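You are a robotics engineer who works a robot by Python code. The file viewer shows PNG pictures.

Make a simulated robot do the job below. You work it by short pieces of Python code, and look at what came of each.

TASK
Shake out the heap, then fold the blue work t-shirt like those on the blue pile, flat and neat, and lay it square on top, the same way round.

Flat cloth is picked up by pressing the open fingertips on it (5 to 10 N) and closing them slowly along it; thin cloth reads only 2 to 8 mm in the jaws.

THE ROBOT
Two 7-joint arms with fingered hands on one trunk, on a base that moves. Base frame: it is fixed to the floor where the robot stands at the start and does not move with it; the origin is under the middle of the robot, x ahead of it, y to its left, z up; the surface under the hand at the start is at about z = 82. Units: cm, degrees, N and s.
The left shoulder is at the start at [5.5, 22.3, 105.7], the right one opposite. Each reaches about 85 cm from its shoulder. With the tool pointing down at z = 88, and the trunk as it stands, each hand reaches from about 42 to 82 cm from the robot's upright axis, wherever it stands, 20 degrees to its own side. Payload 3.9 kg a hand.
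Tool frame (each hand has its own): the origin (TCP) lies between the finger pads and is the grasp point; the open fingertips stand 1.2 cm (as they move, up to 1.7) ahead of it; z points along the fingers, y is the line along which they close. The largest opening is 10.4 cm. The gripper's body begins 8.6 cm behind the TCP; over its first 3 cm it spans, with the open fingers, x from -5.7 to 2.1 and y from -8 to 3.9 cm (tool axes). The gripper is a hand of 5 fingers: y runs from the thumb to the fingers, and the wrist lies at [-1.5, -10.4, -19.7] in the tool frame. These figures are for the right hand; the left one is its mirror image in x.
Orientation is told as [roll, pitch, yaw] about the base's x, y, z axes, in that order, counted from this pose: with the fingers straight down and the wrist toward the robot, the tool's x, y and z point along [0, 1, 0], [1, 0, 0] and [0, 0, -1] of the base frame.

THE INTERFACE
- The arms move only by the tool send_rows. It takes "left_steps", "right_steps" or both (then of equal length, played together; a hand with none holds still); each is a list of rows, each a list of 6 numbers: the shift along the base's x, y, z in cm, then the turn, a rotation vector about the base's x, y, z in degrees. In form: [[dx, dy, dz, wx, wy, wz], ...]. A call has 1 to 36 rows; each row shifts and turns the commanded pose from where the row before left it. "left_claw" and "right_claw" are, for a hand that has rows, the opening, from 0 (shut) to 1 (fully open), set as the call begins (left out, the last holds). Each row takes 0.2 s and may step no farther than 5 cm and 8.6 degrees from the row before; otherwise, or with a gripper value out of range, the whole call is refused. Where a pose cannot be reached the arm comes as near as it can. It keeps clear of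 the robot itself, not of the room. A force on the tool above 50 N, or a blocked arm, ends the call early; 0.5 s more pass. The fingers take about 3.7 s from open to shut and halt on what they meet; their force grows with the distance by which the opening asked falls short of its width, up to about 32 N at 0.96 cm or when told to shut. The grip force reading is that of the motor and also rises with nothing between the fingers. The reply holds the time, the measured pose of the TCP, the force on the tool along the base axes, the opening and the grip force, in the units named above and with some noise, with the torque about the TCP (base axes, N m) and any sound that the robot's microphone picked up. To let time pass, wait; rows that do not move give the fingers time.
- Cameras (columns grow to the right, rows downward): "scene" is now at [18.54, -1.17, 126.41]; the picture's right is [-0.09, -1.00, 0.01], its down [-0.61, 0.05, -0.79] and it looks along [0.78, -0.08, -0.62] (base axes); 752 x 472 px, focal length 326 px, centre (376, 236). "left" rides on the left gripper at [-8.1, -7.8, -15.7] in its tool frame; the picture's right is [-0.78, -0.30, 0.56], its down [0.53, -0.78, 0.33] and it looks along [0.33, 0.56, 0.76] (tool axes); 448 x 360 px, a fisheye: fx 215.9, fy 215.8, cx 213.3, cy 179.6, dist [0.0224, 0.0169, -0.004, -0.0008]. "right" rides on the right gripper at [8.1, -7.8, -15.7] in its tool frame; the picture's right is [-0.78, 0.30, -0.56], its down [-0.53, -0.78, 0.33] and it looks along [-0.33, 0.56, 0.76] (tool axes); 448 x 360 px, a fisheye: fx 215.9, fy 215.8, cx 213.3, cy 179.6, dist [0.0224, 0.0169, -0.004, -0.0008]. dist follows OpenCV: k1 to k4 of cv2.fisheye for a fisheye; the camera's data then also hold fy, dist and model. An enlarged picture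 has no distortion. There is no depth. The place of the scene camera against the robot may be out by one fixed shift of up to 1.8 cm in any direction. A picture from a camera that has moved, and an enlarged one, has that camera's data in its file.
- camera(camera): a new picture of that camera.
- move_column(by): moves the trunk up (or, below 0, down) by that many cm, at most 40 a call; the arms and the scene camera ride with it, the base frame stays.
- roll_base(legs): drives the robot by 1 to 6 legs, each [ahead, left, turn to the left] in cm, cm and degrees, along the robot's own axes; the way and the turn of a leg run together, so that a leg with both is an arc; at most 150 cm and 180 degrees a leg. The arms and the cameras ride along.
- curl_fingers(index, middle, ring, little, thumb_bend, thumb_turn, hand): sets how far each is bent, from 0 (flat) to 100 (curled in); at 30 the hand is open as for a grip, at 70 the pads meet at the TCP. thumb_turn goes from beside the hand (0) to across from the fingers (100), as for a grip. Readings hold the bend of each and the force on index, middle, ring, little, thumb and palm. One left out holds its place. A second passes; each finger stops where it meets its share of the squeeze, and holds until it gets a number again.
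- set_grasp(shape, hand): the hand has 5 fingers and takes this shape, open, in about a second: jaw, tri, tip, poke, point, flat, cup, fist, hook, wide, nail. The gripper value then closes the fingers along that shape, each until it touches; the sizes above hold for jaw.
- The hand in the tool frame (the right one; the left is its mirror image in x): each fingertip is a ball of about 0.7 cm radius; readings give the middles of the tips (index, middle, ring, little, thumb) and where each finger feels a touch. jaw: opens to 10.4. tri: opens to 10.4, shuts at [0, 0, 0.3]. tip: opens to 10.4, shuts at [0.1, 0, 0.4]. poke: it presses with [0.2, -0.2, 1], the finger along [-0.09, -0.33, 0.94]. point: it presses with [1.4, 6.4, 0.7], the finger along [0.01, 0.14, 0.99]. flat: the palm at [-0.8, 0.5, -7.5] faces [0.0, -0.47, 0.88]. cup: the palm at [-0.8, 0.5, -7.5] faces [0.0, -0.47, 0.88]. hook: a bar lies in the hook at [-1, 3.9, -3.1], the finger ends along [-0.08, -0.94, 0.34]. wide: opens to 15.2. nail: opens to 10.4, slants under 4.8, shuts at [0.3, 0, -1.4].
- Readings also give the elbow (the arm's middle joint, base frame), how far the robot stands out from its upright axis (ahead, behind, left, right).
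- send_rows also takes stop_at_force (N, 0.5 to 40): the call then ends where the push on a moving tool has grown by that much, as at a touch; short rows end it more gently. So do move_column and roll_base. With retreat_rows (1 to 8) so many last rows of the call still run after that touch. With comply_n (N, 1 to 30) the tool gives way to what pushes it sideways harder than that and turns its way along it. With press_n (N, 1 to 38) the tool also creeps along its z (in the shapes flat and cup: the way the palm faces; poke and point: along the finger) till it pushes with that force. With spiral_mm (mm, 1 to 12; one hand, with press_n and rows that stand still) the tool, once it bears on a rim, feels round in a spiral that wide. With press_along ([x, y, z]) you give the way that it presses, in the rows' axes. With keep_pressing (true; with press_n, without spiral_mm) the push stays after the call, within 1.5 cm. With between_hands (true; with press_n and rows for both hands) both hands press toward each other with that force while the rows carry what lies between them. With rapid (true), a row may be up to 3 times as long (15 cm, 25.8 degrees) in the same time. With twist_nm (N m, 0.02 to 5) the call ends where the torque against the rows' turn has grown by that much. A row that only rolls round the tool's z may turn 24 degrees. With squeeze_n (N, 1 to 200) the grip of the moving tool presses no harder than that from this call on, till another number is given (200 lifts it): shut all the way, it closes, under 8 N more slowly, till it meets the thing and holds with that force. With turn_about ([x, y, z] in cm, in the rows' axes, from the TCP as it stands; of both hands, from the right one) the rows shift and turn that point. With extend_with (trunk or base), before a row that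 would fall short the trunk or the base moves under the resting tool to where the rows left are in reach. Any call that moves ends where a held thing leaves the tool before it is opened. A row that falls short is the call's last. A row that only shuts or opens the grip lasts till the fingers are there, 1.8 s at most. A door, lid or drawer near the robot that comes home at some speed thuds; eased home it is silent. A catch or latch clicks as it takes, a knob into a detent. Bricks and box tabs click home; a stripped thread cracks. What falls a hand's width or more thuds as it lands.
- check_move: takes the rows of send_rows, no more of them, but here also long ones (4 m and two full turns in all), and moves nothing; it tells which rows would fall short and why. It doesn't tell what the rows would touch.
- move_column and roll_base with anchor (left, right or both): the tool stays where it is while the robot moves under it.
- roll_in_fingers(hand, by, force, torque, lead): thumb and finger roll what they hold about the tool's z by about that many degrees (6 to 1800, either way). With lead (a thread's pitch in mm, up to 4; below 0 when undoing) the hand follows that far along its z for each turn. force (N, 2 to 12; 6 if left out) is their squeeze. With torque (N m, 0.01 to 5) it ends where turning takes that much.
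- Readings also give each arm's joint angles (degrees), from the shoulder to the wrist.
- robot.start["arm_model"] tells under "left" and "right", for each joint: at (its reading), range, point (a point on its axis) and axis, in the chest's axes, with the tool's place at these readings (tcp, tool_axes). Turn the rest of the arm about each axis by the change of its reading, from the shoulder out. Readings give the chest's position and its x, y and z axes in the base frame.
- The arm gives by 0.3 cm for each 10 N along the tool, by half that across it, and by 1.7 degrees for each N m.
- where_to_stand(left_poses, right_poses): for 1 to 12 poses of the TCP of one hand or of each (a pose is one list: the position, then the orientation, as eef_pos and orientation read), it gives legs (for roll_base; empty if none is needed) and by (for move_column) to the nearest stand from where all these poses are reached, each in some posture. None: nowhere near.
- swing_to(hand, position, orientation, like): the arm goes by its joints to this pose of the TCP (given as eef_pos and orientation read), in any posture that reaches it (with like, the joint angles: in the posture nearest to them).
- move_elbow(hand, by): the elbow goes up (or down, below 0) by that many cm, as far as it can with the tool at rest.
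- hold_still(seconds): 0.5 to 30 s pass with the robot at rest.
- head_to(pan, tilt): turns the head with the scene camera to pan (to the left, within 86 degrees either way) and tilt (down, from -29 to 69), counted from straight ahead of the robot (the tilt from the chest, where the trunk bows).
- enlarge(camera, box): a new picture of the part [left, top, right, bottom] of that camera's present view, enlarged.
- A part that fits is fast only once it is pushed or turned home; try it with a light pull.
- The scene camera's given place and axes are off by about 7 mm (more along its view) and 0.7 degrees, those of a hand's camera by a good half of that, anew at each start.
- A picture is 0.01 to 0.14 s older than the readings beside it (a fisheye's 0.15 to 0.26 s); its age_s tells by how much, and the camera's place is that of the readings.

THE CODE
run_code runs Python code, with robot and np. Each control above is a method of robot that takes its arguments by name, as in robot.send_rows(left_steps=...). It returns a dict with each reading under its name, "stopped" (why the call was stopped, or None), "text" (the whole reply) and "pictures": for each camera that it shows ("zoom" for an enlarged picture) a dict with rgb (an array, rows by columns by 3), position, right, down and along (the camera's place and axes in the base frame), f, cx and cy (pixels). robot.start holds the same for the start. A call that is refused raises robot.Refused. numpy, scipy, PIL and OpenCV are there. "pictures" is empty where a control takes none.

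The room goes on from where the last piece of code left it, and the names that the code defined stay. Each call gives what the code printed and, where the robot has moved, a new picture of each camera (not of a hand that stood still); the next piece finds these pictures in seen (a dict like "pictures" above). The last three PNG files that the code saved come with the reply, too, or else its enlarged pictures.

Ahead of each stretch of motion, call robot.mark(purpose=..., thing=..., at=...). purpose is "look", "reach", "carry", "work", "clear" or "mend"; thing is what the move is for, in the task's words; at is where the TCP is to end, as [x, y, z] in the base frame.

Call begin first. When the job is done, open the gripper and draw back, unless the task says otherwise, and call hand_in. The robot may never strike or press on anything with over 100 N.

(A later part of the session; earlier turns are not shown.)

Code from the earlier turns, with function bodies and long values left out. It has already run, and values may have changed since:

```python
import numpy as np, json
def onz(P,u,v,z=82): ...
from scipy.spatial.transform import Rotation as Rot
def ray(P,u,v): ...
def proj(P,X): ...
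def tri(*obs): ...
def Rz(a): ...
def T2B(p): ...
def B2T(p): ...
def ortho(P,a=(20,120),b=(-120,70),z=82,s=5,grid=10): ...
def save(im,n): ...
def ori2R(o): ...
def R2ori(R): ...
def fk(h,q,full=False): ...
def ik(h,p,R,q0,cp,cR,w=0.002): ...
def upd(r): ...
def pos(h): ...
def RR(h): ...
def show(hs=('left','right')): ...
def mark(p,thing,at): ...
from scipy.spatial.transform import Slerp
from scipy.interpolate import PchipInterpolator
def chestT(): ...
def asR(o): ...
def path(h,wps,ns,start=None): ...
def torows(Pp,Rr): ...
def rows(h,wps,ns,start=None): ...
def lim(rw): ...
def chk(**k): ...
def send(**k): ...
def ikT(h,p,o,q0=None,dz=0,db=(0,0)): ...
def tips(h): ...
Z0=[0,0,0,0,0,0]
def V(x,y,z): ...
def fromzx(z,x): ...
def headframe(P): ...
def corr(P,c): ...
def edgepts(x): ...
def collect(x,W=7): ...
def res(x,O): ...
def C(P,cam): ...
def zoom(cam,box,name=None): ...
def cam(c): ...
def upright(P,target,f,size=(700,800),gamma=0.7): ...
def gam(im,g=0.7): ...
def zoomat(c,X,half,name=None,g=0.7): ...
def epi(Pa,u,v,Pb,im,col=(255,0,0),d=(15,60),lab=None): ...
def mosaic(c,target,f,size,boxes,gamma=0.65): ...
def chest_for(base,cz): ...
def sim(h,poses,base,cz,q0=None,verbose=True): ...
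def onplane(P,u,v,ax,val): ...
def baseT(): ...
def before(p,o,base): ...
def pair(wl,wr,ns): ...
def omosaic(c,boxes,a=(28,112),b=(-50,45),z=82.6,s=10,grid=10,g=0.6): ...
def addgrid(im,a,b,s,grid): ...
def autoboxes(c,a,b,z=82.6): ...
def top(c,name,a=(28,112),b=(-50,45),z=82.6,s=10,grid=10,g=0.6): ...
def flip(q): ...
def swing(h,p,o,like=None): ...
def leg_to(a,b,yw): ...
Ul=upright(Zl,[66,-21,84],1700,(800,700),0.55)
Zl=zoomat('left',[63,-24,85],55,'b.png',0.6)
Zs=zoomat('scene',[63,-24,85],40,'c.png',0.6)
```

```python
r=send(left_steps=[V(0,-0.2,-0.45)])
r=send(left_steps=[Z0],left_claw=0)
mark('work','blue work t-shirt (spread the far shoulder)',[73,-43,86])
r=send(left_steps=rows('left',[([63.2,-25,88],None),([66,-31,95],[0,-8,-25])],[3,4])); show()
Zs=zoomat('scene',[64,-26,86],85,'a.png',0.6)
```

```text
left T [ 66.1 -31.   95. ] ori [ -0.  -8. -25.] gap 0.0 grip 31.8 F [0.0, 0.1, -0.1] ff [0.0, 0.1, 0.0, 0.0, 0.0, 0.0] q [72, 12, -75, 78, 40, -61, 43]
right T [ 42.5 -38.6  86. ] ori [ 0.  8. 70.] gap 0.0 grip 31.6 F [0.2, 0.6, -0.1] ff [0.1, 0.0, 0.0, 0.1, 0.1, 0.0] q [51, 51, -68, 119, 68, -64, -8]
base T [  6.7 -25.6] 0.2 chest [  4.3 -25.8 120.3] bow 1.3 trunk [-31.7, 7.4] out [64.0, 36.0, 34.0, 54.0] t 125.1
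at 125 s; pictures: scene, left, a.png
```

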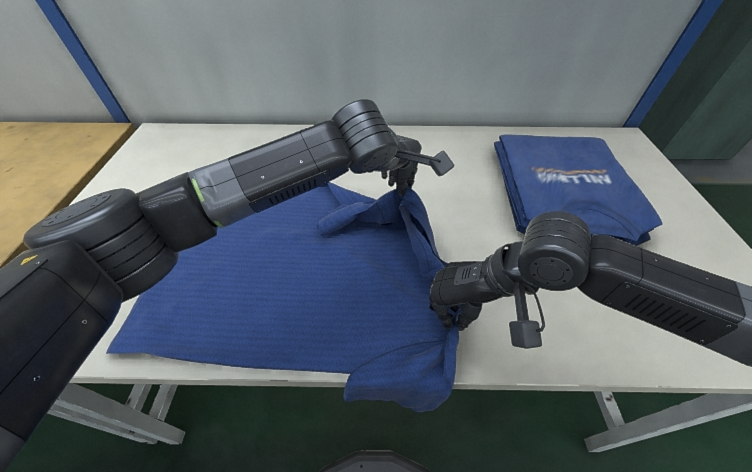

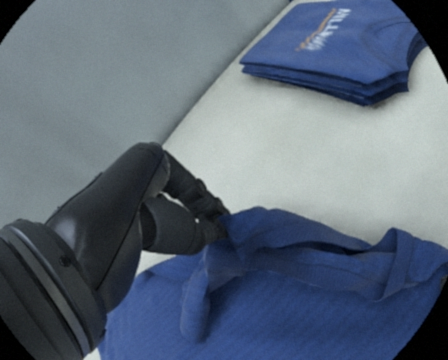

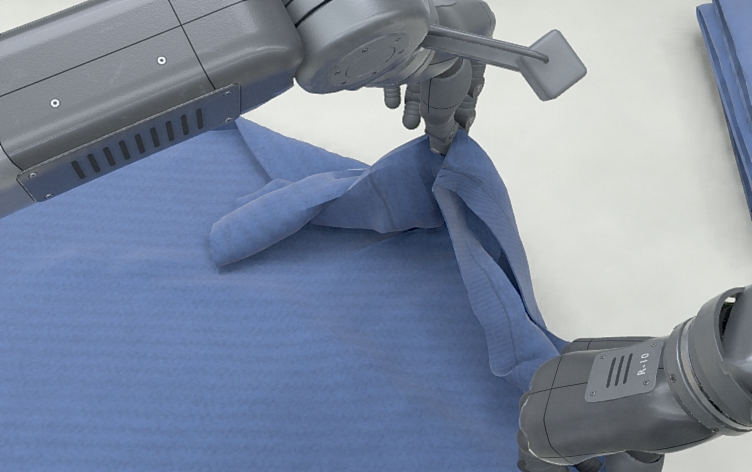

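```python
L,R_=pair([([71,-38,95],[0,-14,-38]),([73.5,-42,90],[0,-20,-48])],[([42.5,-38,88.5],None),([42.7,-39,89],None)],[4,4]); chk(left_steps=L,right_steps=R_)
r=send(left_steps=L,right_steps=R_); show()
Zs=zoomat('scene',[62,-30,86],90,'a.png',0.6)
top('left','b.png',a=(28,100),b=(-55,10),s=11);top('right','c.png',a=(28,100),b=(-55,25),s=11);
```

```text
left_steps (np.float64(2.5), np.float64(3.6), 8)
right_steps (np.float64(0.9), np.float64(0.0), 8)
every row is in reach
left fingertips at the last pose, as now bent (base frame): [[83.3, -15.7, 89.7], [84.1, -14.2, 89.7], [84.6, -12.5, 90.0], [85.1, -11.1, 91.2], [82.8, -14.5, 89.4]]
right fingertips at the last pose, as now bent (base frame): [[52.7, -22.0, 88.4], [54.2, -22.0, 88.4], [56.1, -22.3, 88.9], [57.6, -22.0, 90.1], [53.3, -23.5, 88.7]]
left T [ 73.4 -42.   90. ] ori [  0. -20. -48.] gap 0.0 grip 32.4 F [0.1, 0.1, -0.1] ff [0.0, 0.0, 0.1, 0.0, 0.0, 0.0] q [73, -13, -75, 23, 88, -26, -28]
right T [ 42.7 -38.9  89. ] ori [ 0.  8. 70.] gap 0.0 grip 32.3 F [0.3, 0.7, -0.2] ff [0.0, 0.0, 0.0, 0.0, 0.0, 0.0] q [54, 52, -66, 121, 71, -67, -7]
base T [  6.7 -25.6] 0.2 chest [  4.4 -25.9 120.3] bow 1.3 trunk [-31.7, 7.4] out [72.0, 36.0, 29.0, 54.0] t 128.2
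at 129 s; pictures: scene, right, left, a.png, b.png, c.png
```

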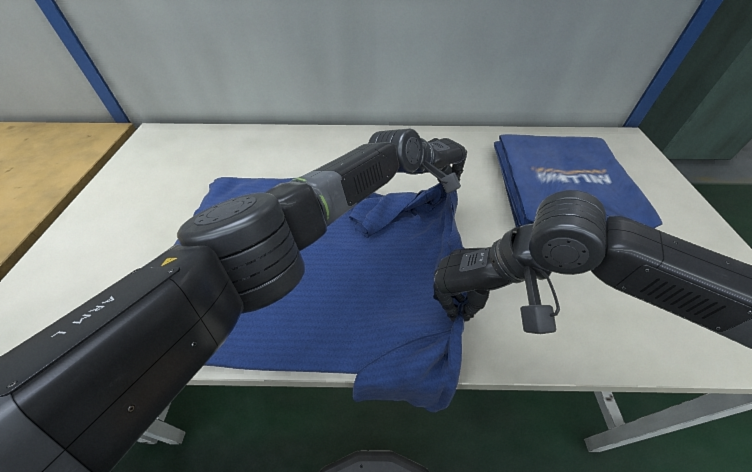

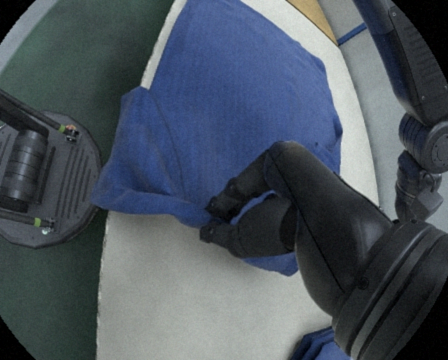

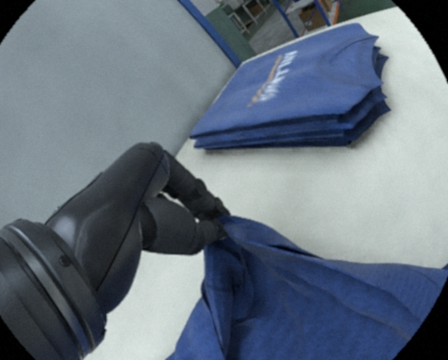

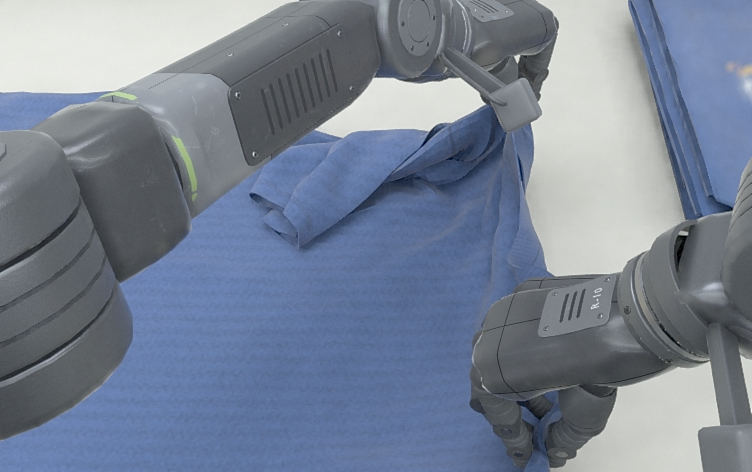

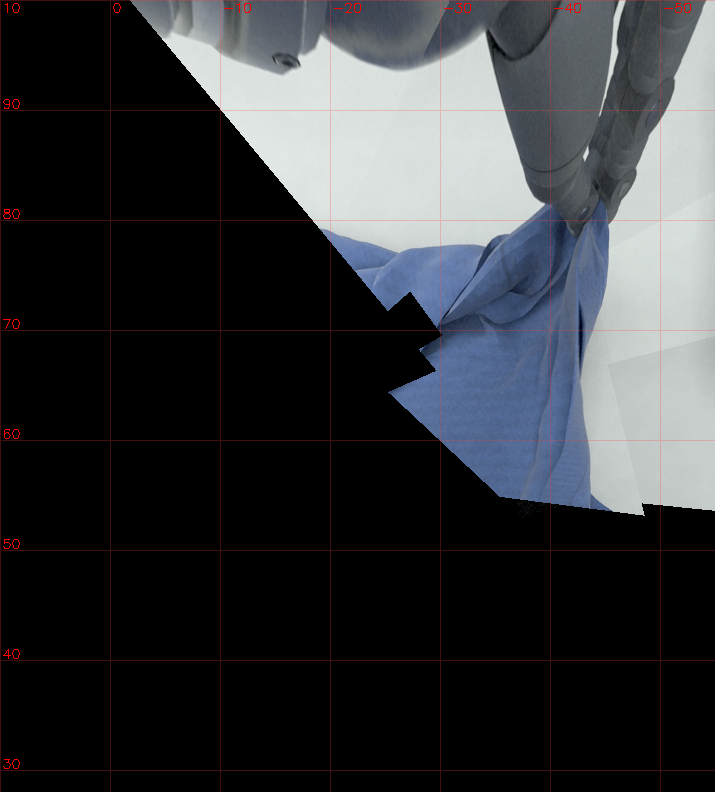

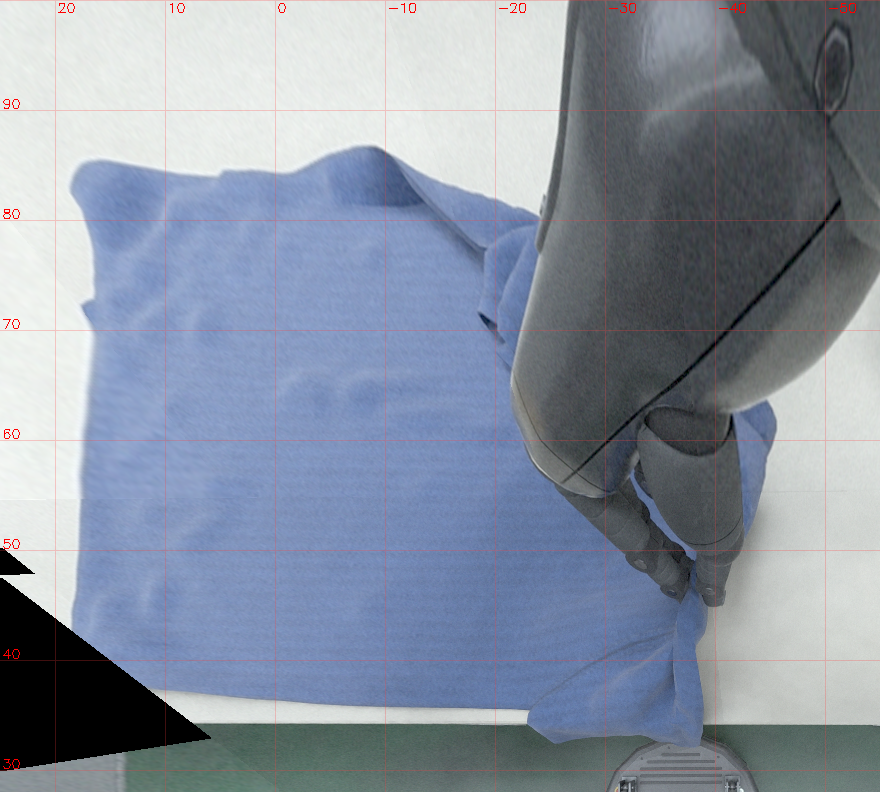

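```python
Zl=zoom('left',[200,170,448,360],'a.png'); save(gam(Zl['rgb'],0.55),'a.png')
Zs=zoomat('scene',[60,-41,87],45,'b.png',0.55)
Zr=zoomat('right',[56,-43,86],45,'c.png',0.55)
```

```text
at 129 s; pictures: a.png, b.png, c.png
```

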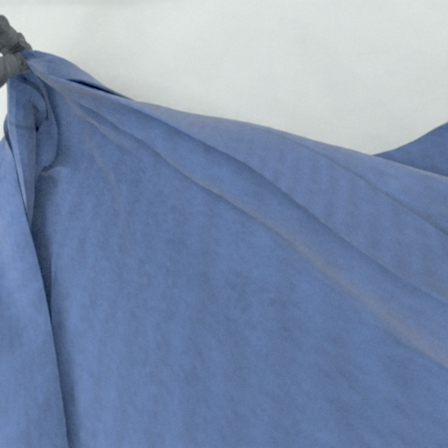

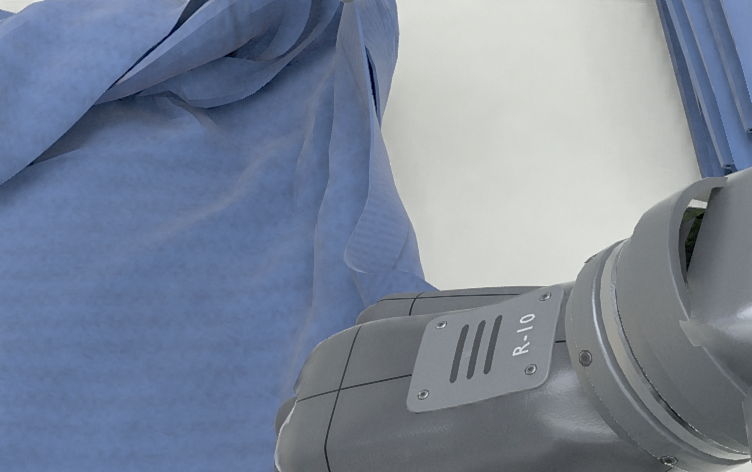

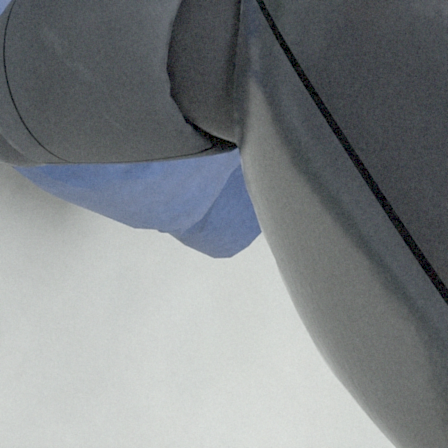

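```python
L,R_=pair([([73.7,-44,85],[0,-28,-48])],[([42.7,-41,84.5],[0,8,70])],[5]); chk(left_steps=L,right_steps=R_)
```

```text
left_steps (np.float64(1.1), np.float64(1.6), 5)
right_steps (np.float64(1.0), np.float64(0.1), 5)
left hand would fall short: row 3, 4, 5 (row 3: joint 2 at its end (1 is at the shoulder); short by 0.7 cm and 1.0 degrees; the last pose is in reach with the trunk moved by -15.0 cm; with extend_with the robot looks for a place from which the rows are in reach)
left fingertips at the last pose, as now bent (base frame): [[84.2, -17.5, 84.8], [85.1, -16.0, 84.8], [85.5, -14.3, 85.1], [85.9, -12.8, 86.2], [83.9, -16.4, 84.4]]
right fingertips at the last pose, as now bent (base frame): [[53.4, -24.0, 84.0], [54.9, -24.0, 84.0], [56.8, -24.3, 84.5], [58.3, -23.9, 85.7], [54.0, -25.5, 84.2]]
at 129 s; pictures: scene
```

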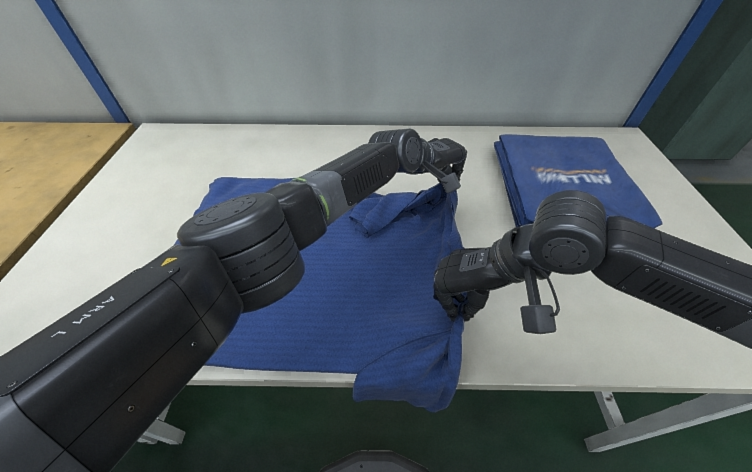

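```python
mark('work','blue work t-shirt (spread the shoulders)',[58,-42.5,85])
upd(robot.move_column(by=-12,anchor='both')); show()
L,R_=pair([([73.9,-44.3,84.8],[0,-22,-52])],[([42.7,-41.2,84.4],[0,8,70])],[6]); chk(left_steps=L,right_steps=R_)
r=send(left_steps=L,right_steps=R_); show()
Zs=zoomat('scene',[60,-41,85],80,'a.png',0.55)
```

```text
left T [ 73.4 -42.   90.1] ori [  0. -20. -48.] gap 0.0 grip 31.7 F [-0.3, 0.1, 0.0] ff [0.0, 0.0, 0.0, 0.0, 0.0, 0.0] q [91, 0, -82, 55, 71, -36, 11]
right T [ 42.7 -38.9  89. ] ori [ 0.  8. 70.] gap 0.0 grip 31.9 F [0.3, 0.8, -0.1] ff [0.0, 0.0, 0.0, 0.1, 0.0, 0.1] q [73, 53, -56, 131, 86, -81, 3]
base T [  6.7 -25.6] 0.2 chest [  7.6 -25.9 108.2] bow 7.7 trunk [-19.7, 19.4] out [72.0, 42.0, 28.0, 55.0] t 131.4
left_steps (np.float64(1.0), np.float64(0.8), 6)
right_steps (np.float64(0.9), np.float64(0.1), 6)
every row is in reach
left fingertips at the last pose, as now bent (base frame): [[84.4, -17.6, 84.4], [85.5, -16.3, 84.3], [86.0, -14.6, 84.7], [86.6, -13.2, 85.9], [84.2, -16.5, 84.0]]
right fingertips at the last pose, as now bent (base frame): [[53.4, -24.1, 83.8], [54.9, -24.1, 83.8], [56.8, -24.4, 84.3], [58.3, -24.0, 85.5], [54.0, -25.6, 84.0]]
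left T [ 73.9 -44.2  84.7] ori [ -0. -22. -52.] gap 0.0 grip 31.9 F [-0.1, 0.0, 0.3] ff [0.0, 0.0, 0.0, 0.0, 0.0, 0.0] q [86, -5, -84, 44, 82, -28, -6]
right T [ 42.7 -41.1  84.4] ori [ 0.  8. 70.] gap 0.0 grip 32.3 F [0.4, 0.7, 0.0] ff [0.0, 0.1, 0.0, 0.0, 0.0, 0.0] q [66, 58, -57, 131, 82, -75, -3]
base T [  6.7 -25.6] 0.2 chest [  7.7 -25.9 108. ] bow 7.9 trunk [-19.7, 19.4] out [72.0, 42.0, 28.0, 57.0] t 133.3
at 134 s; pictures: scene, right, left, a.png
```

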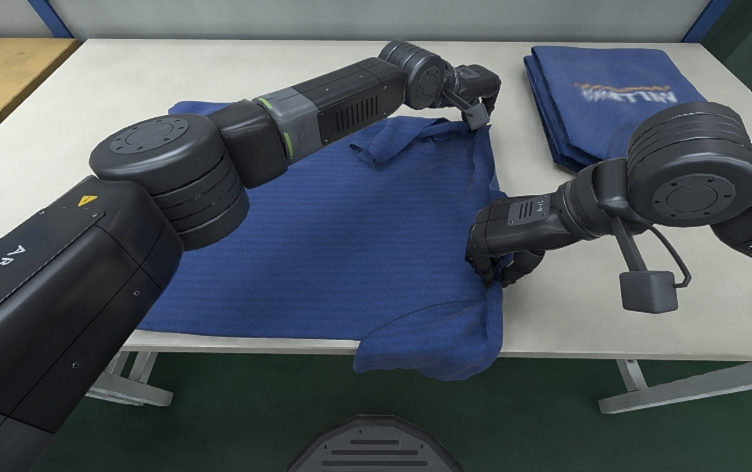

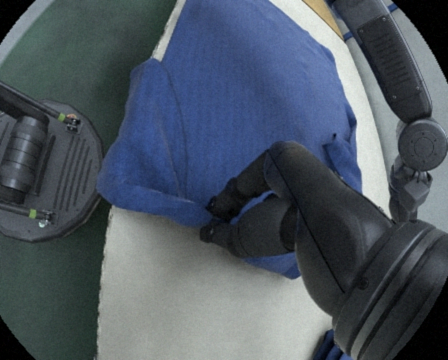

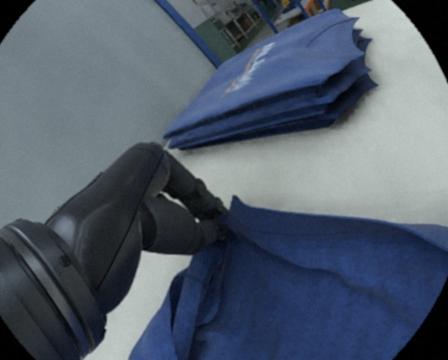

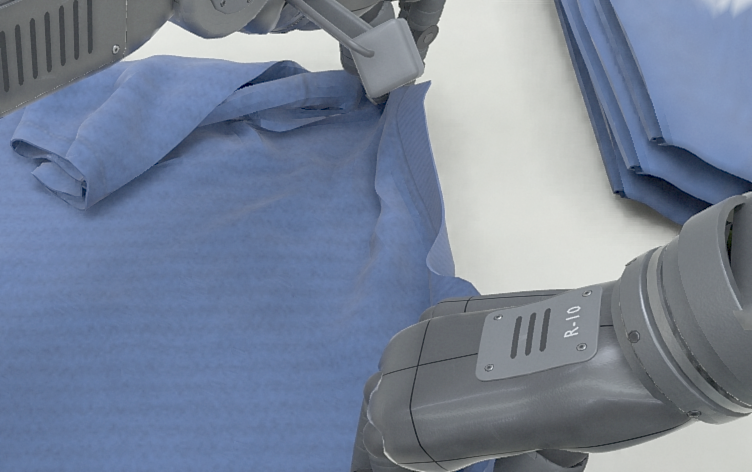

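```python
mark('clear','blue work t-shirt',[58,-42,95])
r=send(left_steps=[Z0]*6,right_steps=[Z0]*6,left_claw=0.35,right_claw=0.35)
L,R_=pair([([73.5,-43.5,90],None),([66,-14,100],[0,-10,-30])],[([43,-41.5,90],None),([47,-50,102],[0,0,40])],[3,9]); print(lim(L),lim(R_))
mark('reach','blue work t-shirt (far sleeve)',[66,-14,100])
r=send(left_steps=L,right_steps=R_); show()
top('scene','a.png',a=(28,100),b=(-55,25),s=11); top('left','b.png',a=(45,95),b=(-52,0),s=16,grid=5);top('right','c.png',a=(28,100),b=(-55,25),s=11);
```

```text
(np.float64(5.6), np.float64(2.8), 12) (np.float64(2.0), np.float64(3.5), 12)
Traceback (most recent call last):
  File "code60", line 6, in <module>
    r=send(left_steps=L,right_steps=R_); show()
  File "code9", line 24, in send
    def send(**k): return upd(robot.send_rows(**k))
                              ~~~~~~~~~~~~~~~^^^^^
Refused: row 11 steps farther than a row can; nothing moved
at 136 s; pictures: scene, right, left
```

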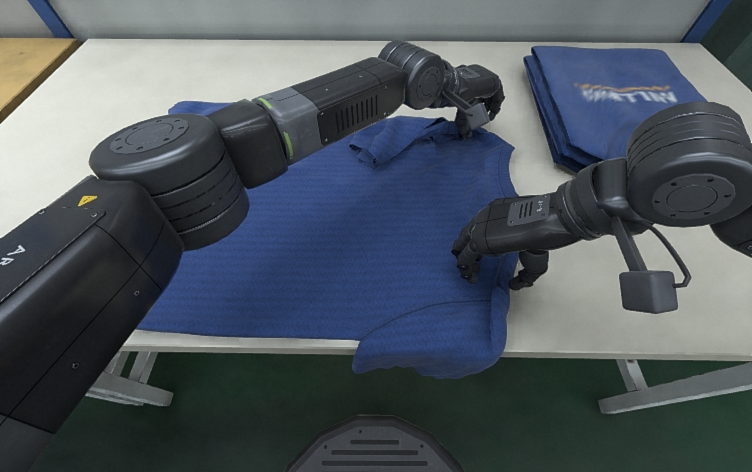

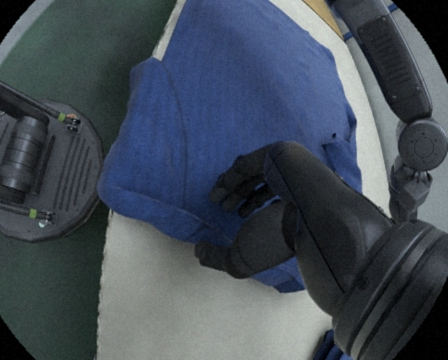

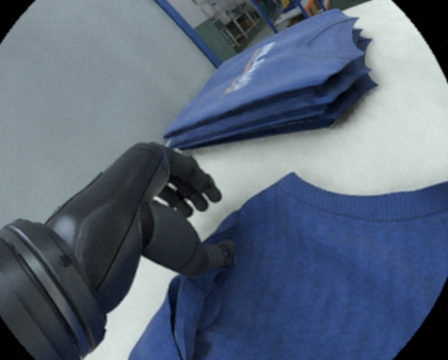

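```python
from scipy.interpolate import CubicHermiteSpline
def path(h,wps,ns,start=None):
    p0,R0_=(pos(h),RR(h)) if start is None else start
    Ps=[p0]+[np.array(w[0],float) for w in wps]; Rs=[R0_]
    for w in wps: Rs.append(Rs[-1] if w[1] is None else asR(w[1]))
    t=np.r_[0,np.cumsum(ns)]; tt=np.arange(t[-1]+1); Ps=np.array(Ps)
    D=PchipInterpolator(t,Ps).derivative()(t); D[0]=0.6*(Ps[1]-Ps[0])/ns[0]; D[-1]=0.5*(Ps[-1]-Ps[-2])/ns[-1]
    return CubicHermiteSpline(t,Ps,D)(tt),Slerp(t,Rot.from_matrix(Rs))(tt)
L,R_=pair([([73.5,-43.5,90],None),([66,-14,100],[0,-10,-30])],[([43,-41.5,90],None),([47,-50,102],[0,0,40])],[3,10]); print(lim(L),lim(R_))
r=send(left_steps=L,right_steps=R_); show()
top('scene','a.png',a=(28,100),b=(-55,25),s=11); top('left','b.png',a=(45,95),b=(-52,0),s=16,grid=5);top('right','c.png',a=(28,100),b=(-55,25),s=11);
```

```text
(np.float64(4.2), np.float64(2.5), 13) (np.float64(2.1), np.float64(3.1), 13)
left T [ 66.  -13.9 100. ] ori [ -0. -10. -31.] gap 3.66 grip 0.0 F [0.2, 0.0, 0.0] ff [0.0, 0.1, 0.0, 0.0, 0.0, 0.0] q [107, 43, -84, 97, 77, -58, 29]
right T [ 47. -50. 102.] ori [ 0.  0. 40.] gap 3.74 grip 0.0 F [-0.1, 0.5, 0.0] ff [0.0, 0.1, 0.1, 0.0, 0.0, 0.1] q [82, 70, -41, 124, 96, -86, 14]
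base T [  6.7 -25.6] 0.2 chest [  7.7 -25.8 108. ] bow 7.9 trunk [-19.7, 19.4] out [66.0, 42.0, 50.0, 60.0] t 139.1
at 139 s; pictures: scene, right, left, a.png, b.png, c.png
```

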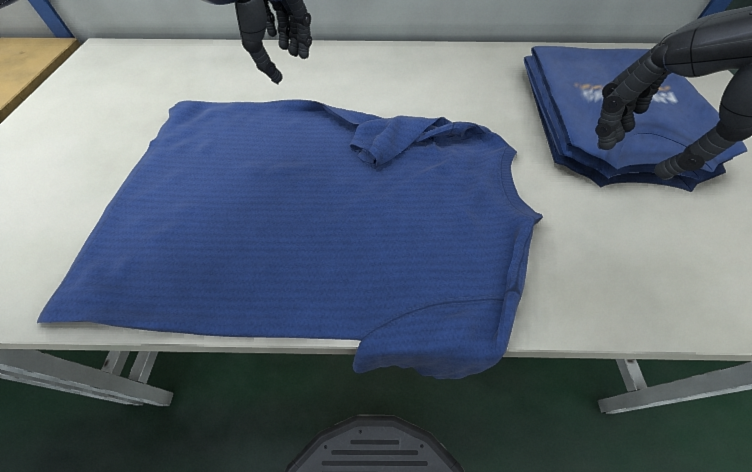

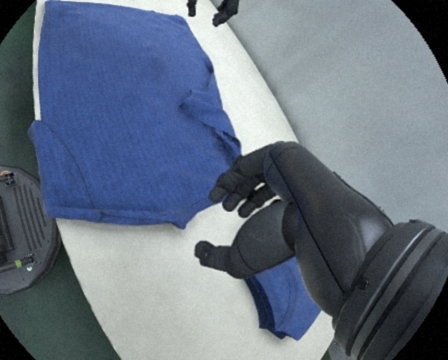

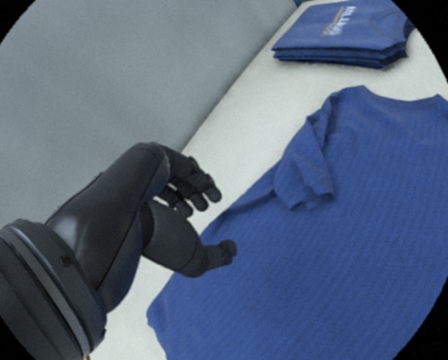

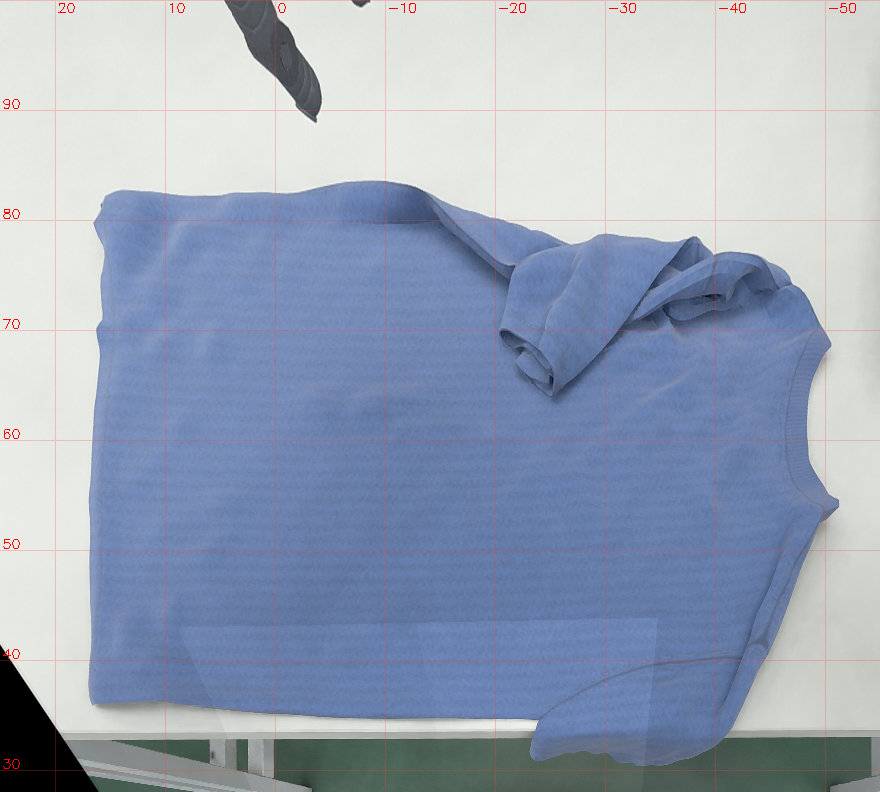

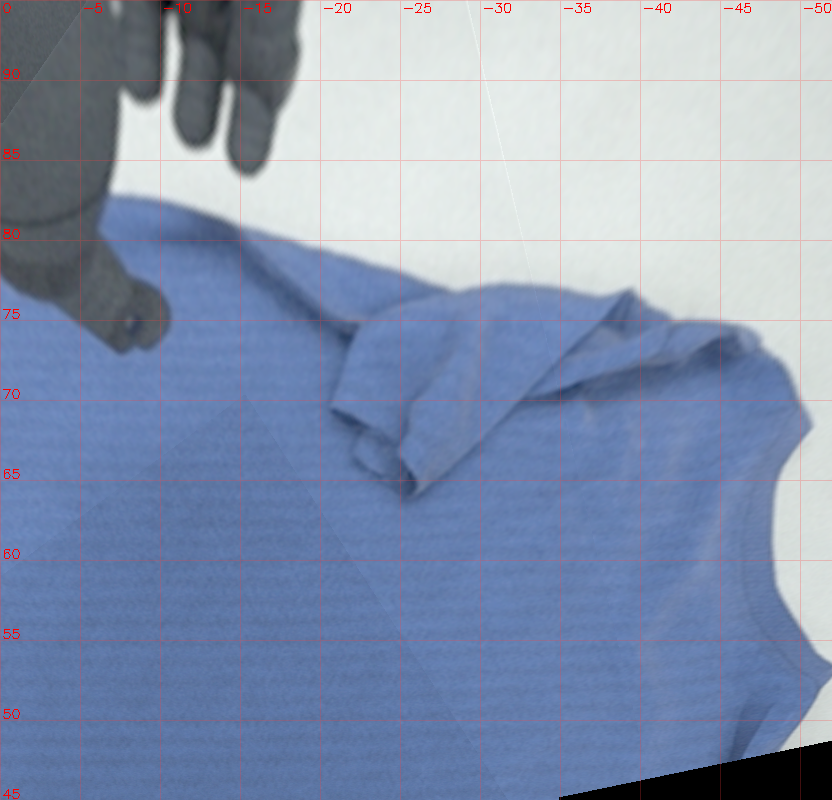

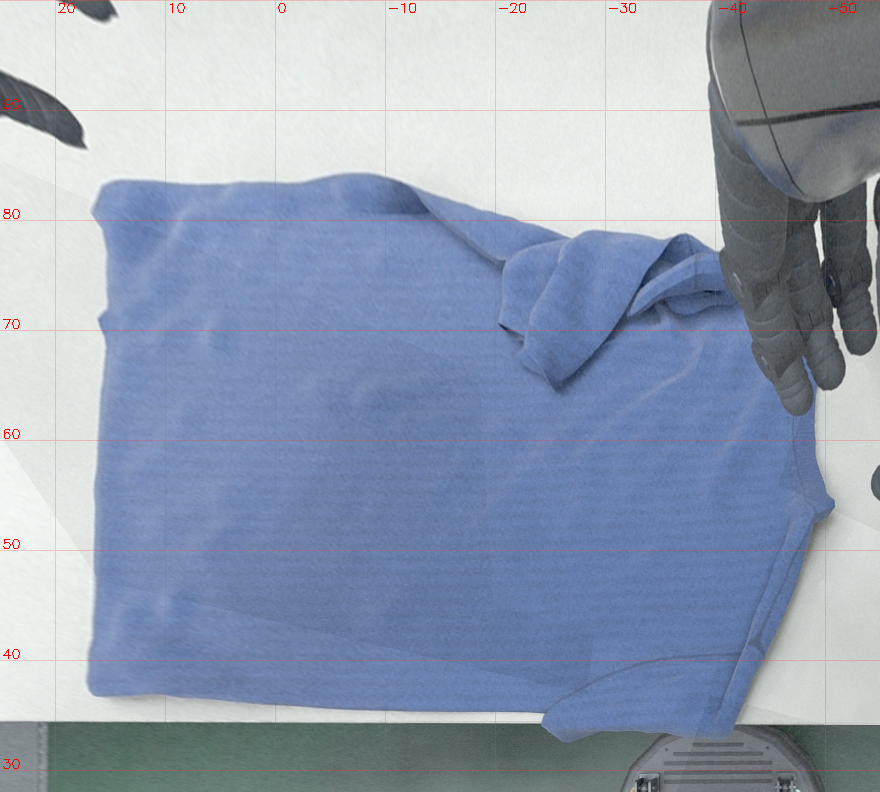

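```python
Zs=zoomat('scene',[69,-25,84],39,'a.png',0.55)
Zl=zoomat('left',[70,-27,84],40); Ul=upright(Zl,[70,-27,84],1700,(750,700),0.55); save(Ul['rgb'],'b.png')
Zr=zoomat('right',[72,-32,84],45); Ur=upright(Zr,[72,-32,84],1700,(750,600),0.55); save(Ur['rgb'],'c.png')
```

```text
at 139 s; pictures: a.png, b.png, c.png
```

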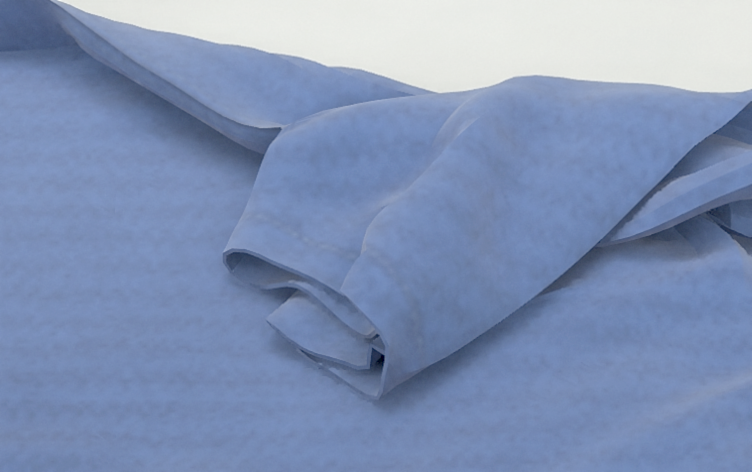

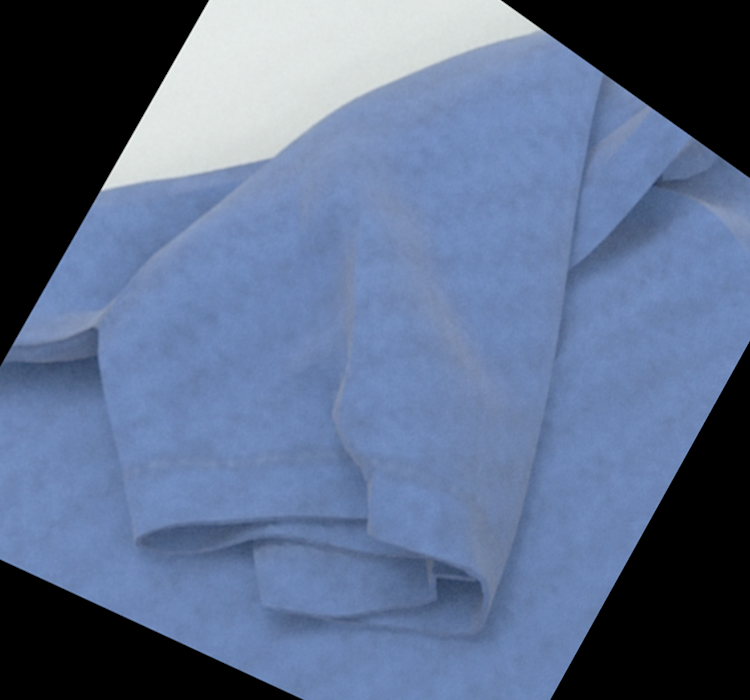

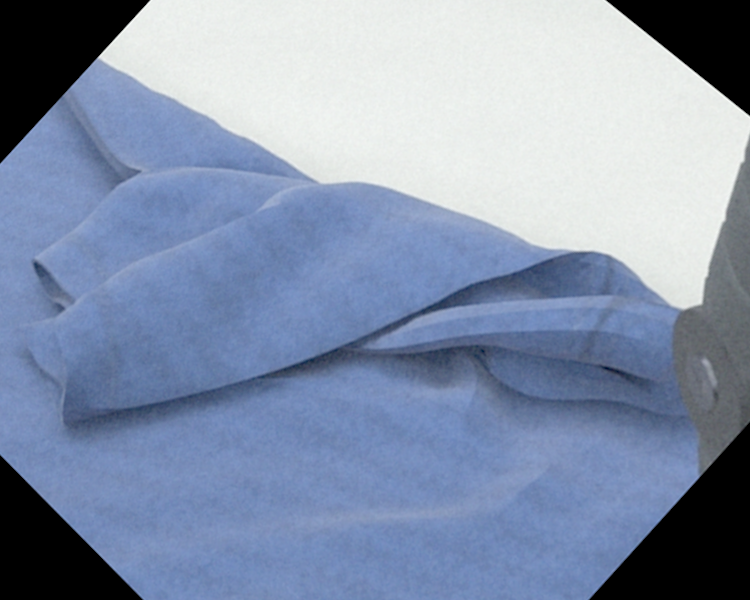

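```python
for n,s,l in [('r1',(342,288),(368,522)),('r2',(385,338),(482,574)),('r3',(378,400),(482,633)),('under',(224,255),(137,542)),('bump',(366,228),(334,413)),('armpit',(281,127),(97,325))]:
    X,e=tri((Zs,*s),(Ul,*l)); print(n,B2T(X).round(1),e)
for base in [(16,-12,0),(15,-10,0)]:
    print(base)
    sim('right',[([66,-25.5,84.5],[0,0,50]),([80,-29,99],[0,-10,35]),([93,-30,87],[0,-25,20]),([93,-35,83.3],[0,-10,0]),([93,-35,83.3],[0,0,0]),([52,-35,85],[0,10,0])],base,108)
    sim('left',[([82,14,83.3],[0,0,0]),([63,14,85],[0,0,0])],base,108)
```

```text
r1 [ 66.1 -24.2  84.8] [0.13, 0.13]
r2 [ 63.9 -25.4  85. ] [0.08, 0.08]
r3 [ 63.6 -25.2  83. ] [0.13, 0.13]
under [ 69.1 -20.5  83.3] [0.04, 0.04]
bump [ 68.4 -24.9  85.1] [0.2, 0.2]
armpit [ 73.4 -22.1  84.6] [0.1, 0.1]
(16, -12, 0)
  right [ 66. -26.  84.] [ 68.  48. -58. 111.  71. -68.   5.] 0.0 elbow [ 42. -57.  97.]
  right [ 80 -29  99] [ 85.  39. -52.  85.  73. -71.   4.] 0.0 elbow [ 48. -54. 103.]
  right [ 93 -30  87] [ 73.  28. -53.  63.  53. -38.   7.] 0.0 elbow [ 49. -48.  96.]
  right [ 93. -35.  83.] [ 78.  24. -56.  53.  41. -54.  27.] 0.0 elbow [ 51. -46.  98.]
  right [ 93. -35.  83.] [ 84.  16. -55.  35.  48. -60.  15.] 0.0 elbow [ 53. -42. 101.]
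  right [ 52 -35  85] [ 74.  69. -66. 141.  62. -88.  69.] 0.8 elbow [ 34. -64. 103.]
  left [82. 14. 83.] [ 95.  44. -92.  81.  63. -56.  46.] 0.0 elbow [ 46.  32. 106.]
  left [63 14 85] [ 95.  69. -92. 127.  53. -69.  66.] 0.0 elbow [ 35.  40. 107.]
(15, -10, 0)
  right [ 66. -26.  84.] [ 68.  50. -57. 108.  74. -67.   1.] 0.0 elbow [ 40. -56.  97.]
  right [ 80 -29  99] [ 86.  40. -52.  82.  75. -71.  -0.] 0.0 elbow [ 46. -52. 103.]
  right [ 93 -30  87] [ 75.  28. -53.  58.  58. -37.   1.] 0.0 elbow [ 48. -46.  97.]
  right [ 93. -35.  83.] [ 80.  24. -57.  47.  44. -51.  22.] 0.0 elbow [ 50. -44.  99.]
  right [ 93. -35.  83.] [ 87.  14. -55.  25.  51. -56.   8.] 0.0 elbow [ 52. -38. 102.]
  right [ 52 -35  85] [ 69.  73. -61. 141.  61. -85.  65.] 0.0 elbow [ 31. -63. 103.]
  left [82. 14. 83.] [ 95.  41. -92.  78.  62. -57.  47.] 0.0 elbow [ 46.  32. 106.]
  left [63 14 85] [ 95.  64. -92. 126.  52. -71.  68.] 0.0 elbow [ 36.  41. 106.]
at 139 s; pictures: none, as the robot has not moved
```

```python
mark('reach','blue work t-shirt (far sleeve)',[66.2,-26,84.2])
upd(robot.roll_base(legs=[leg_to(15.5,-11,0)]))
r=send(right_steps=rows('right',[([65,-27,93],[0,0,50]),([66.2,-26,88.5],None)],[5,3]),right_claw=0.45); show()
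kw=dict(a=(55,82),b=(-40,-14),z=84.8,s=18,grid=5,g=0.55)
save(np.hstack([top('scene',None,**kw),top('right',None,**kw),top('left',None,**kw)]),'a.png')
```

```text
left T [ 74.9   0.3 100.1] ori [ -0. -10. -31.] gap 3.66 grip 0.0 F [-0.1, 0.2, 0.0] ff [0.1, 0.0, 0.0, 0.1, 0.1, 0.0] q [107, 43, -84, 97, 77, -58, 29]
right T [ 66.3 -25.9  88.5] ori [-0.  0. 50.] gap 4.51 grip 0.1 F [-0.1, 0.4, 0.1] ff [0.0, 0.0, 0.0, 0.0, 0.0, 0.0] q [72, 48, -54, 108, 76, -73, 3]
base T [ 15.5 -10.9] -0.2 chest [ 16.5 -11.2 108. ] bow 7.9 trunk [-19.7, 19.4] out [66.0, 42.0, 50.0, 53.0] t 143.3
at 143 s; pictures: scene, right, left, a.png
```

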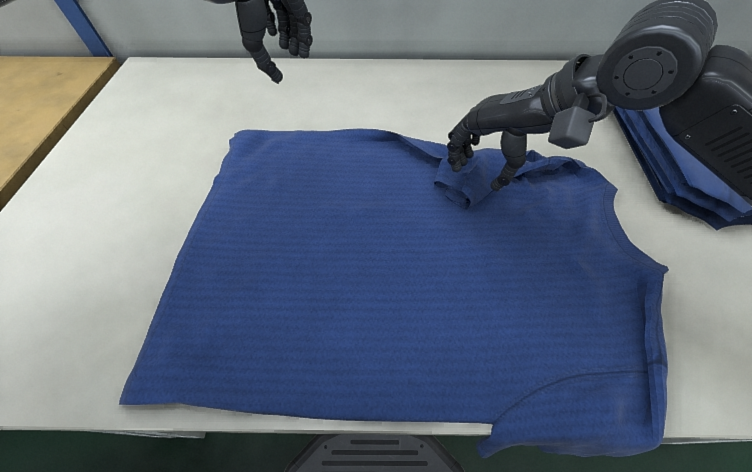

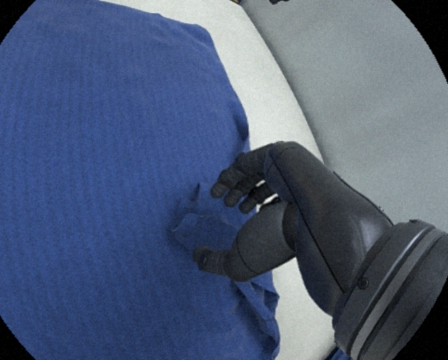

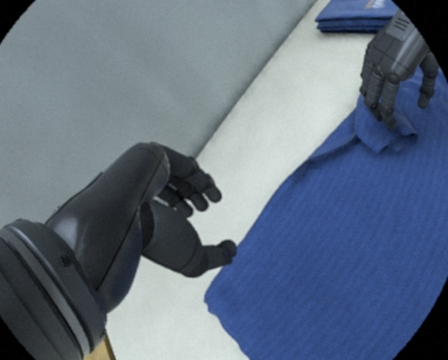

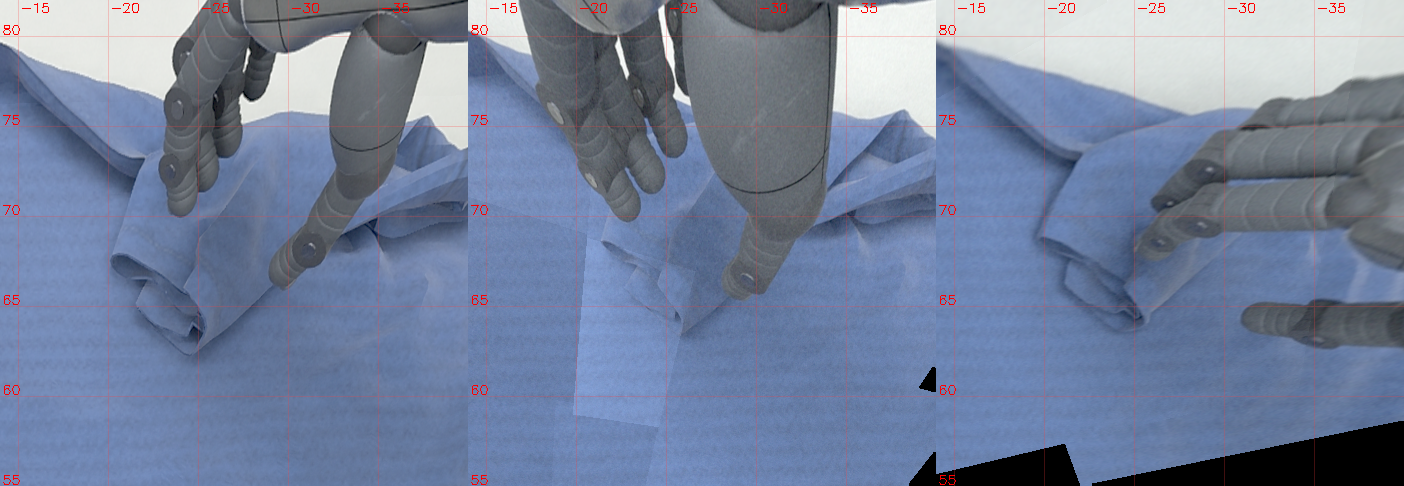

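```python
r=send(right_steps=rows('right',[([66.3,-26,84.1],None)],[4]))
r=send(right_steps=[Z0],right_claw=0)
Zr=zoomat('right',[66,-26,84],55,'b.png',0.6)
mark('work','blue work t-shirt (spread the far sleeve)',[88.5,-30.5,87])
r=send(right_steps=rows('right',[([67.3,-26.3,88.5],None),([76,-29,95],[0,0,55])],[3,5])); show(['right'])
Zs=zoomat('scene',[76,-29,86],70,'a.png',0.55)
```

```text
right T [ 76.  -28.9  95. ] ori [ 0.  0. 55.] gap 0.0 grip 32.1 F [-0.1, 0.7, -0.2] ff [0.0, 0.1, 0.1, 0.0, 0.0, 0.0] q [84, 37, -52, 78, 85, -81, -20]
base T [ 15.5 -10.9] -0.2 chest [ 16.6 -11.2 108.1] bow 7.9 trunk [-19.7, 19.4] out [67.0, 42.0, 50.0, 49.0] t 150.1
at 151 s; pictures: scene, right, b.png, a.png
```

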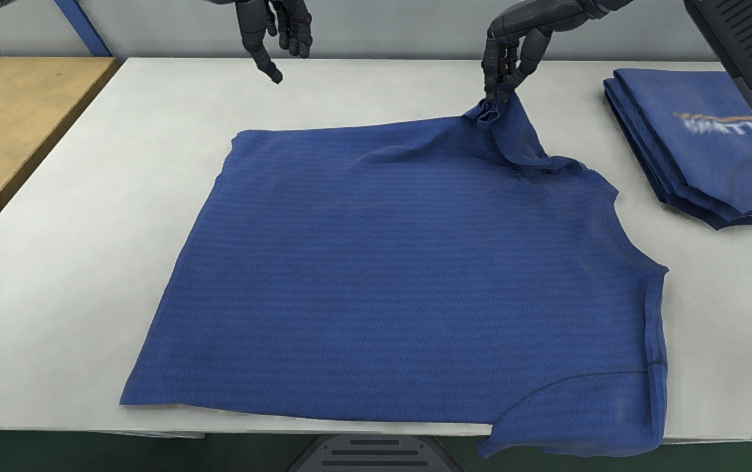

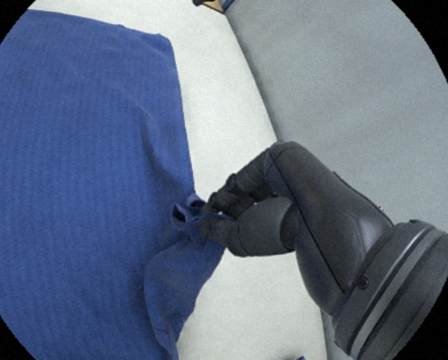

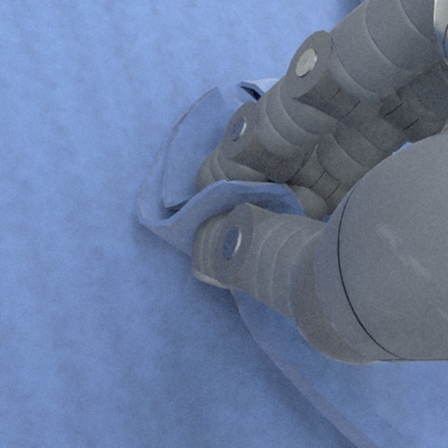

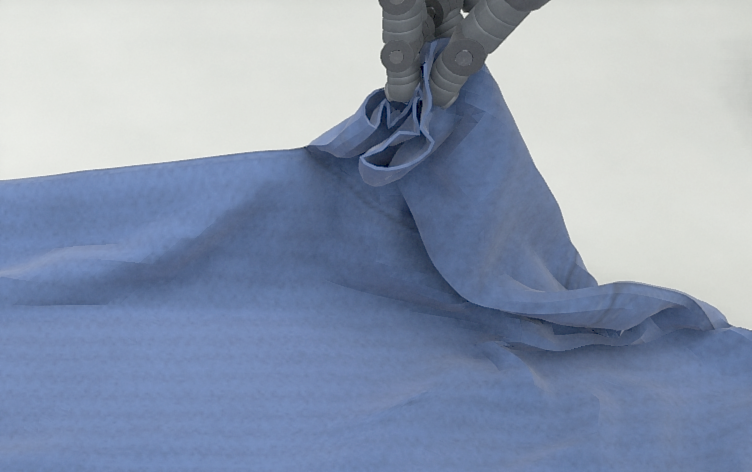

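```python
rw=rows('right',[([84,-31.5,92.5],[0,0,55]),([89,-32.5,86],[0,-5,50])],[4,4]); chk(right_steps=rw)
r=send(right_steps=rw); show(['right'])
Zs=zoomat('scene',[82,-32,84],60,'a.png',0.55)
Zr=zoomat('right',[82,-32,84],100,'b.png',0.55)
```

```text
right_steps (np.float64(2.5), np.float64(1.8), 8)
every row is in reach
right fingertips at the last pose, as now bent (base frame): [[94.4, 0.1, 85.6], [95.9, -1.0, 85.5], [97.4, -1.8, 85.9], [98.9, -2.2, 87.2], [94.4, -1.3, 85.6]]
right T [ 89.1 -32.7  86. ] ori [-0. -5. 50.] gap 0.0 grip 31.7 F [-0.4, 0.6, -0.2] ff [0.1, 0.0, 0.0, 0.0, 0.0, 0.0] q [89, 16, -49, 20, 84, -69, -56]
base T [ 15.5 -10.9] -0.2 chest [ 16.6 -11.2 108.1] bow 7.9 trunk [-19.7, 19.4] out [80.0, 42.0, 50.0, 38.0] t 153.3
at 154 s; pictures: scene, right, a.png, b.png
```

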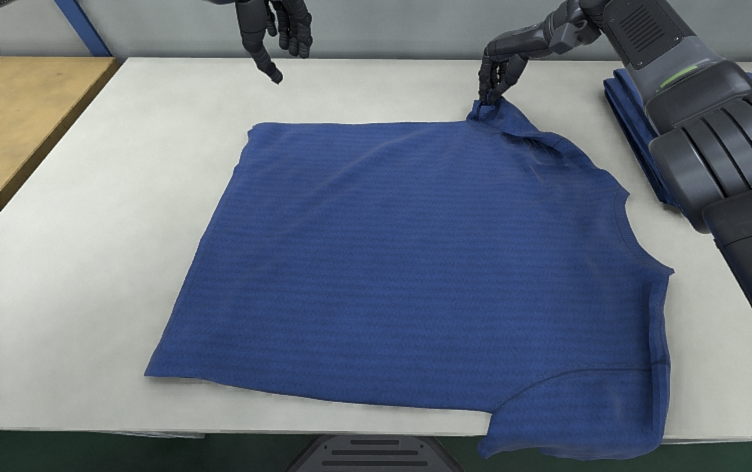

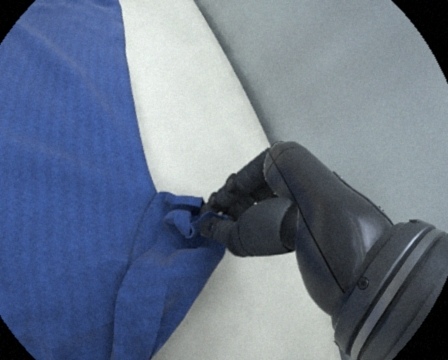

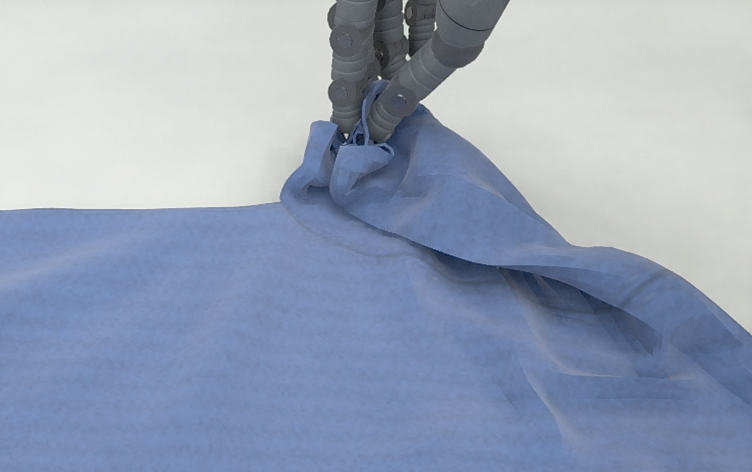

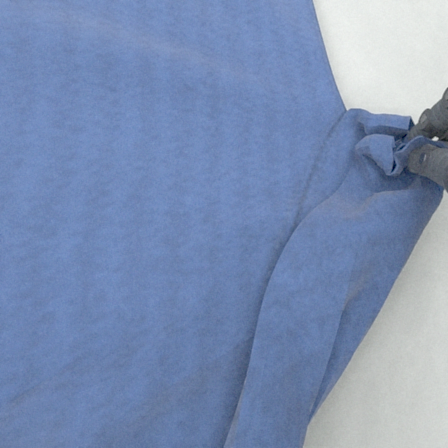

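```python
r=send(right_steps=[Z0]*2+rows('right',[([89,-32.7,88],None),([85,-37,95],[0,-8,25])],[4,6]),right_claw=0.5); show(['right'])
top('scene','a.png',a=(28,102),b=(-56,22),s=11)
kw=dict(a=(66,100),b=(-54,-18),z=83.2,s=18,grid=5,g=0.55)
save(np.hstack([top('scene',None,**kw),top('right',None,**kw)]),'b.png')
Zs=zoomat('scene',[84,-35,84],45,'c.png',0.55)
```

```text
right T [ 85.  -36.9  95. ] ori [ 0. -8. 25.] gap 5.22 grip 0.0 F [0.0, 0.3, -0.1] ff [0.1, 0.1, 0.0, 0.1, 0.0, 0.1] q [85, 39, -55, 68, 72, -66, -3]
base T [ 15.5 -10.9] -0.2 chest [ 16.6 -11.2 108. ] bow 7.9 trunk [-19.7, 19.4] out [76.0, 42.0, 50.0, 49.0] t 158.0
at 158 s; pictures: scene, right, a.png, b.png, c.png
```

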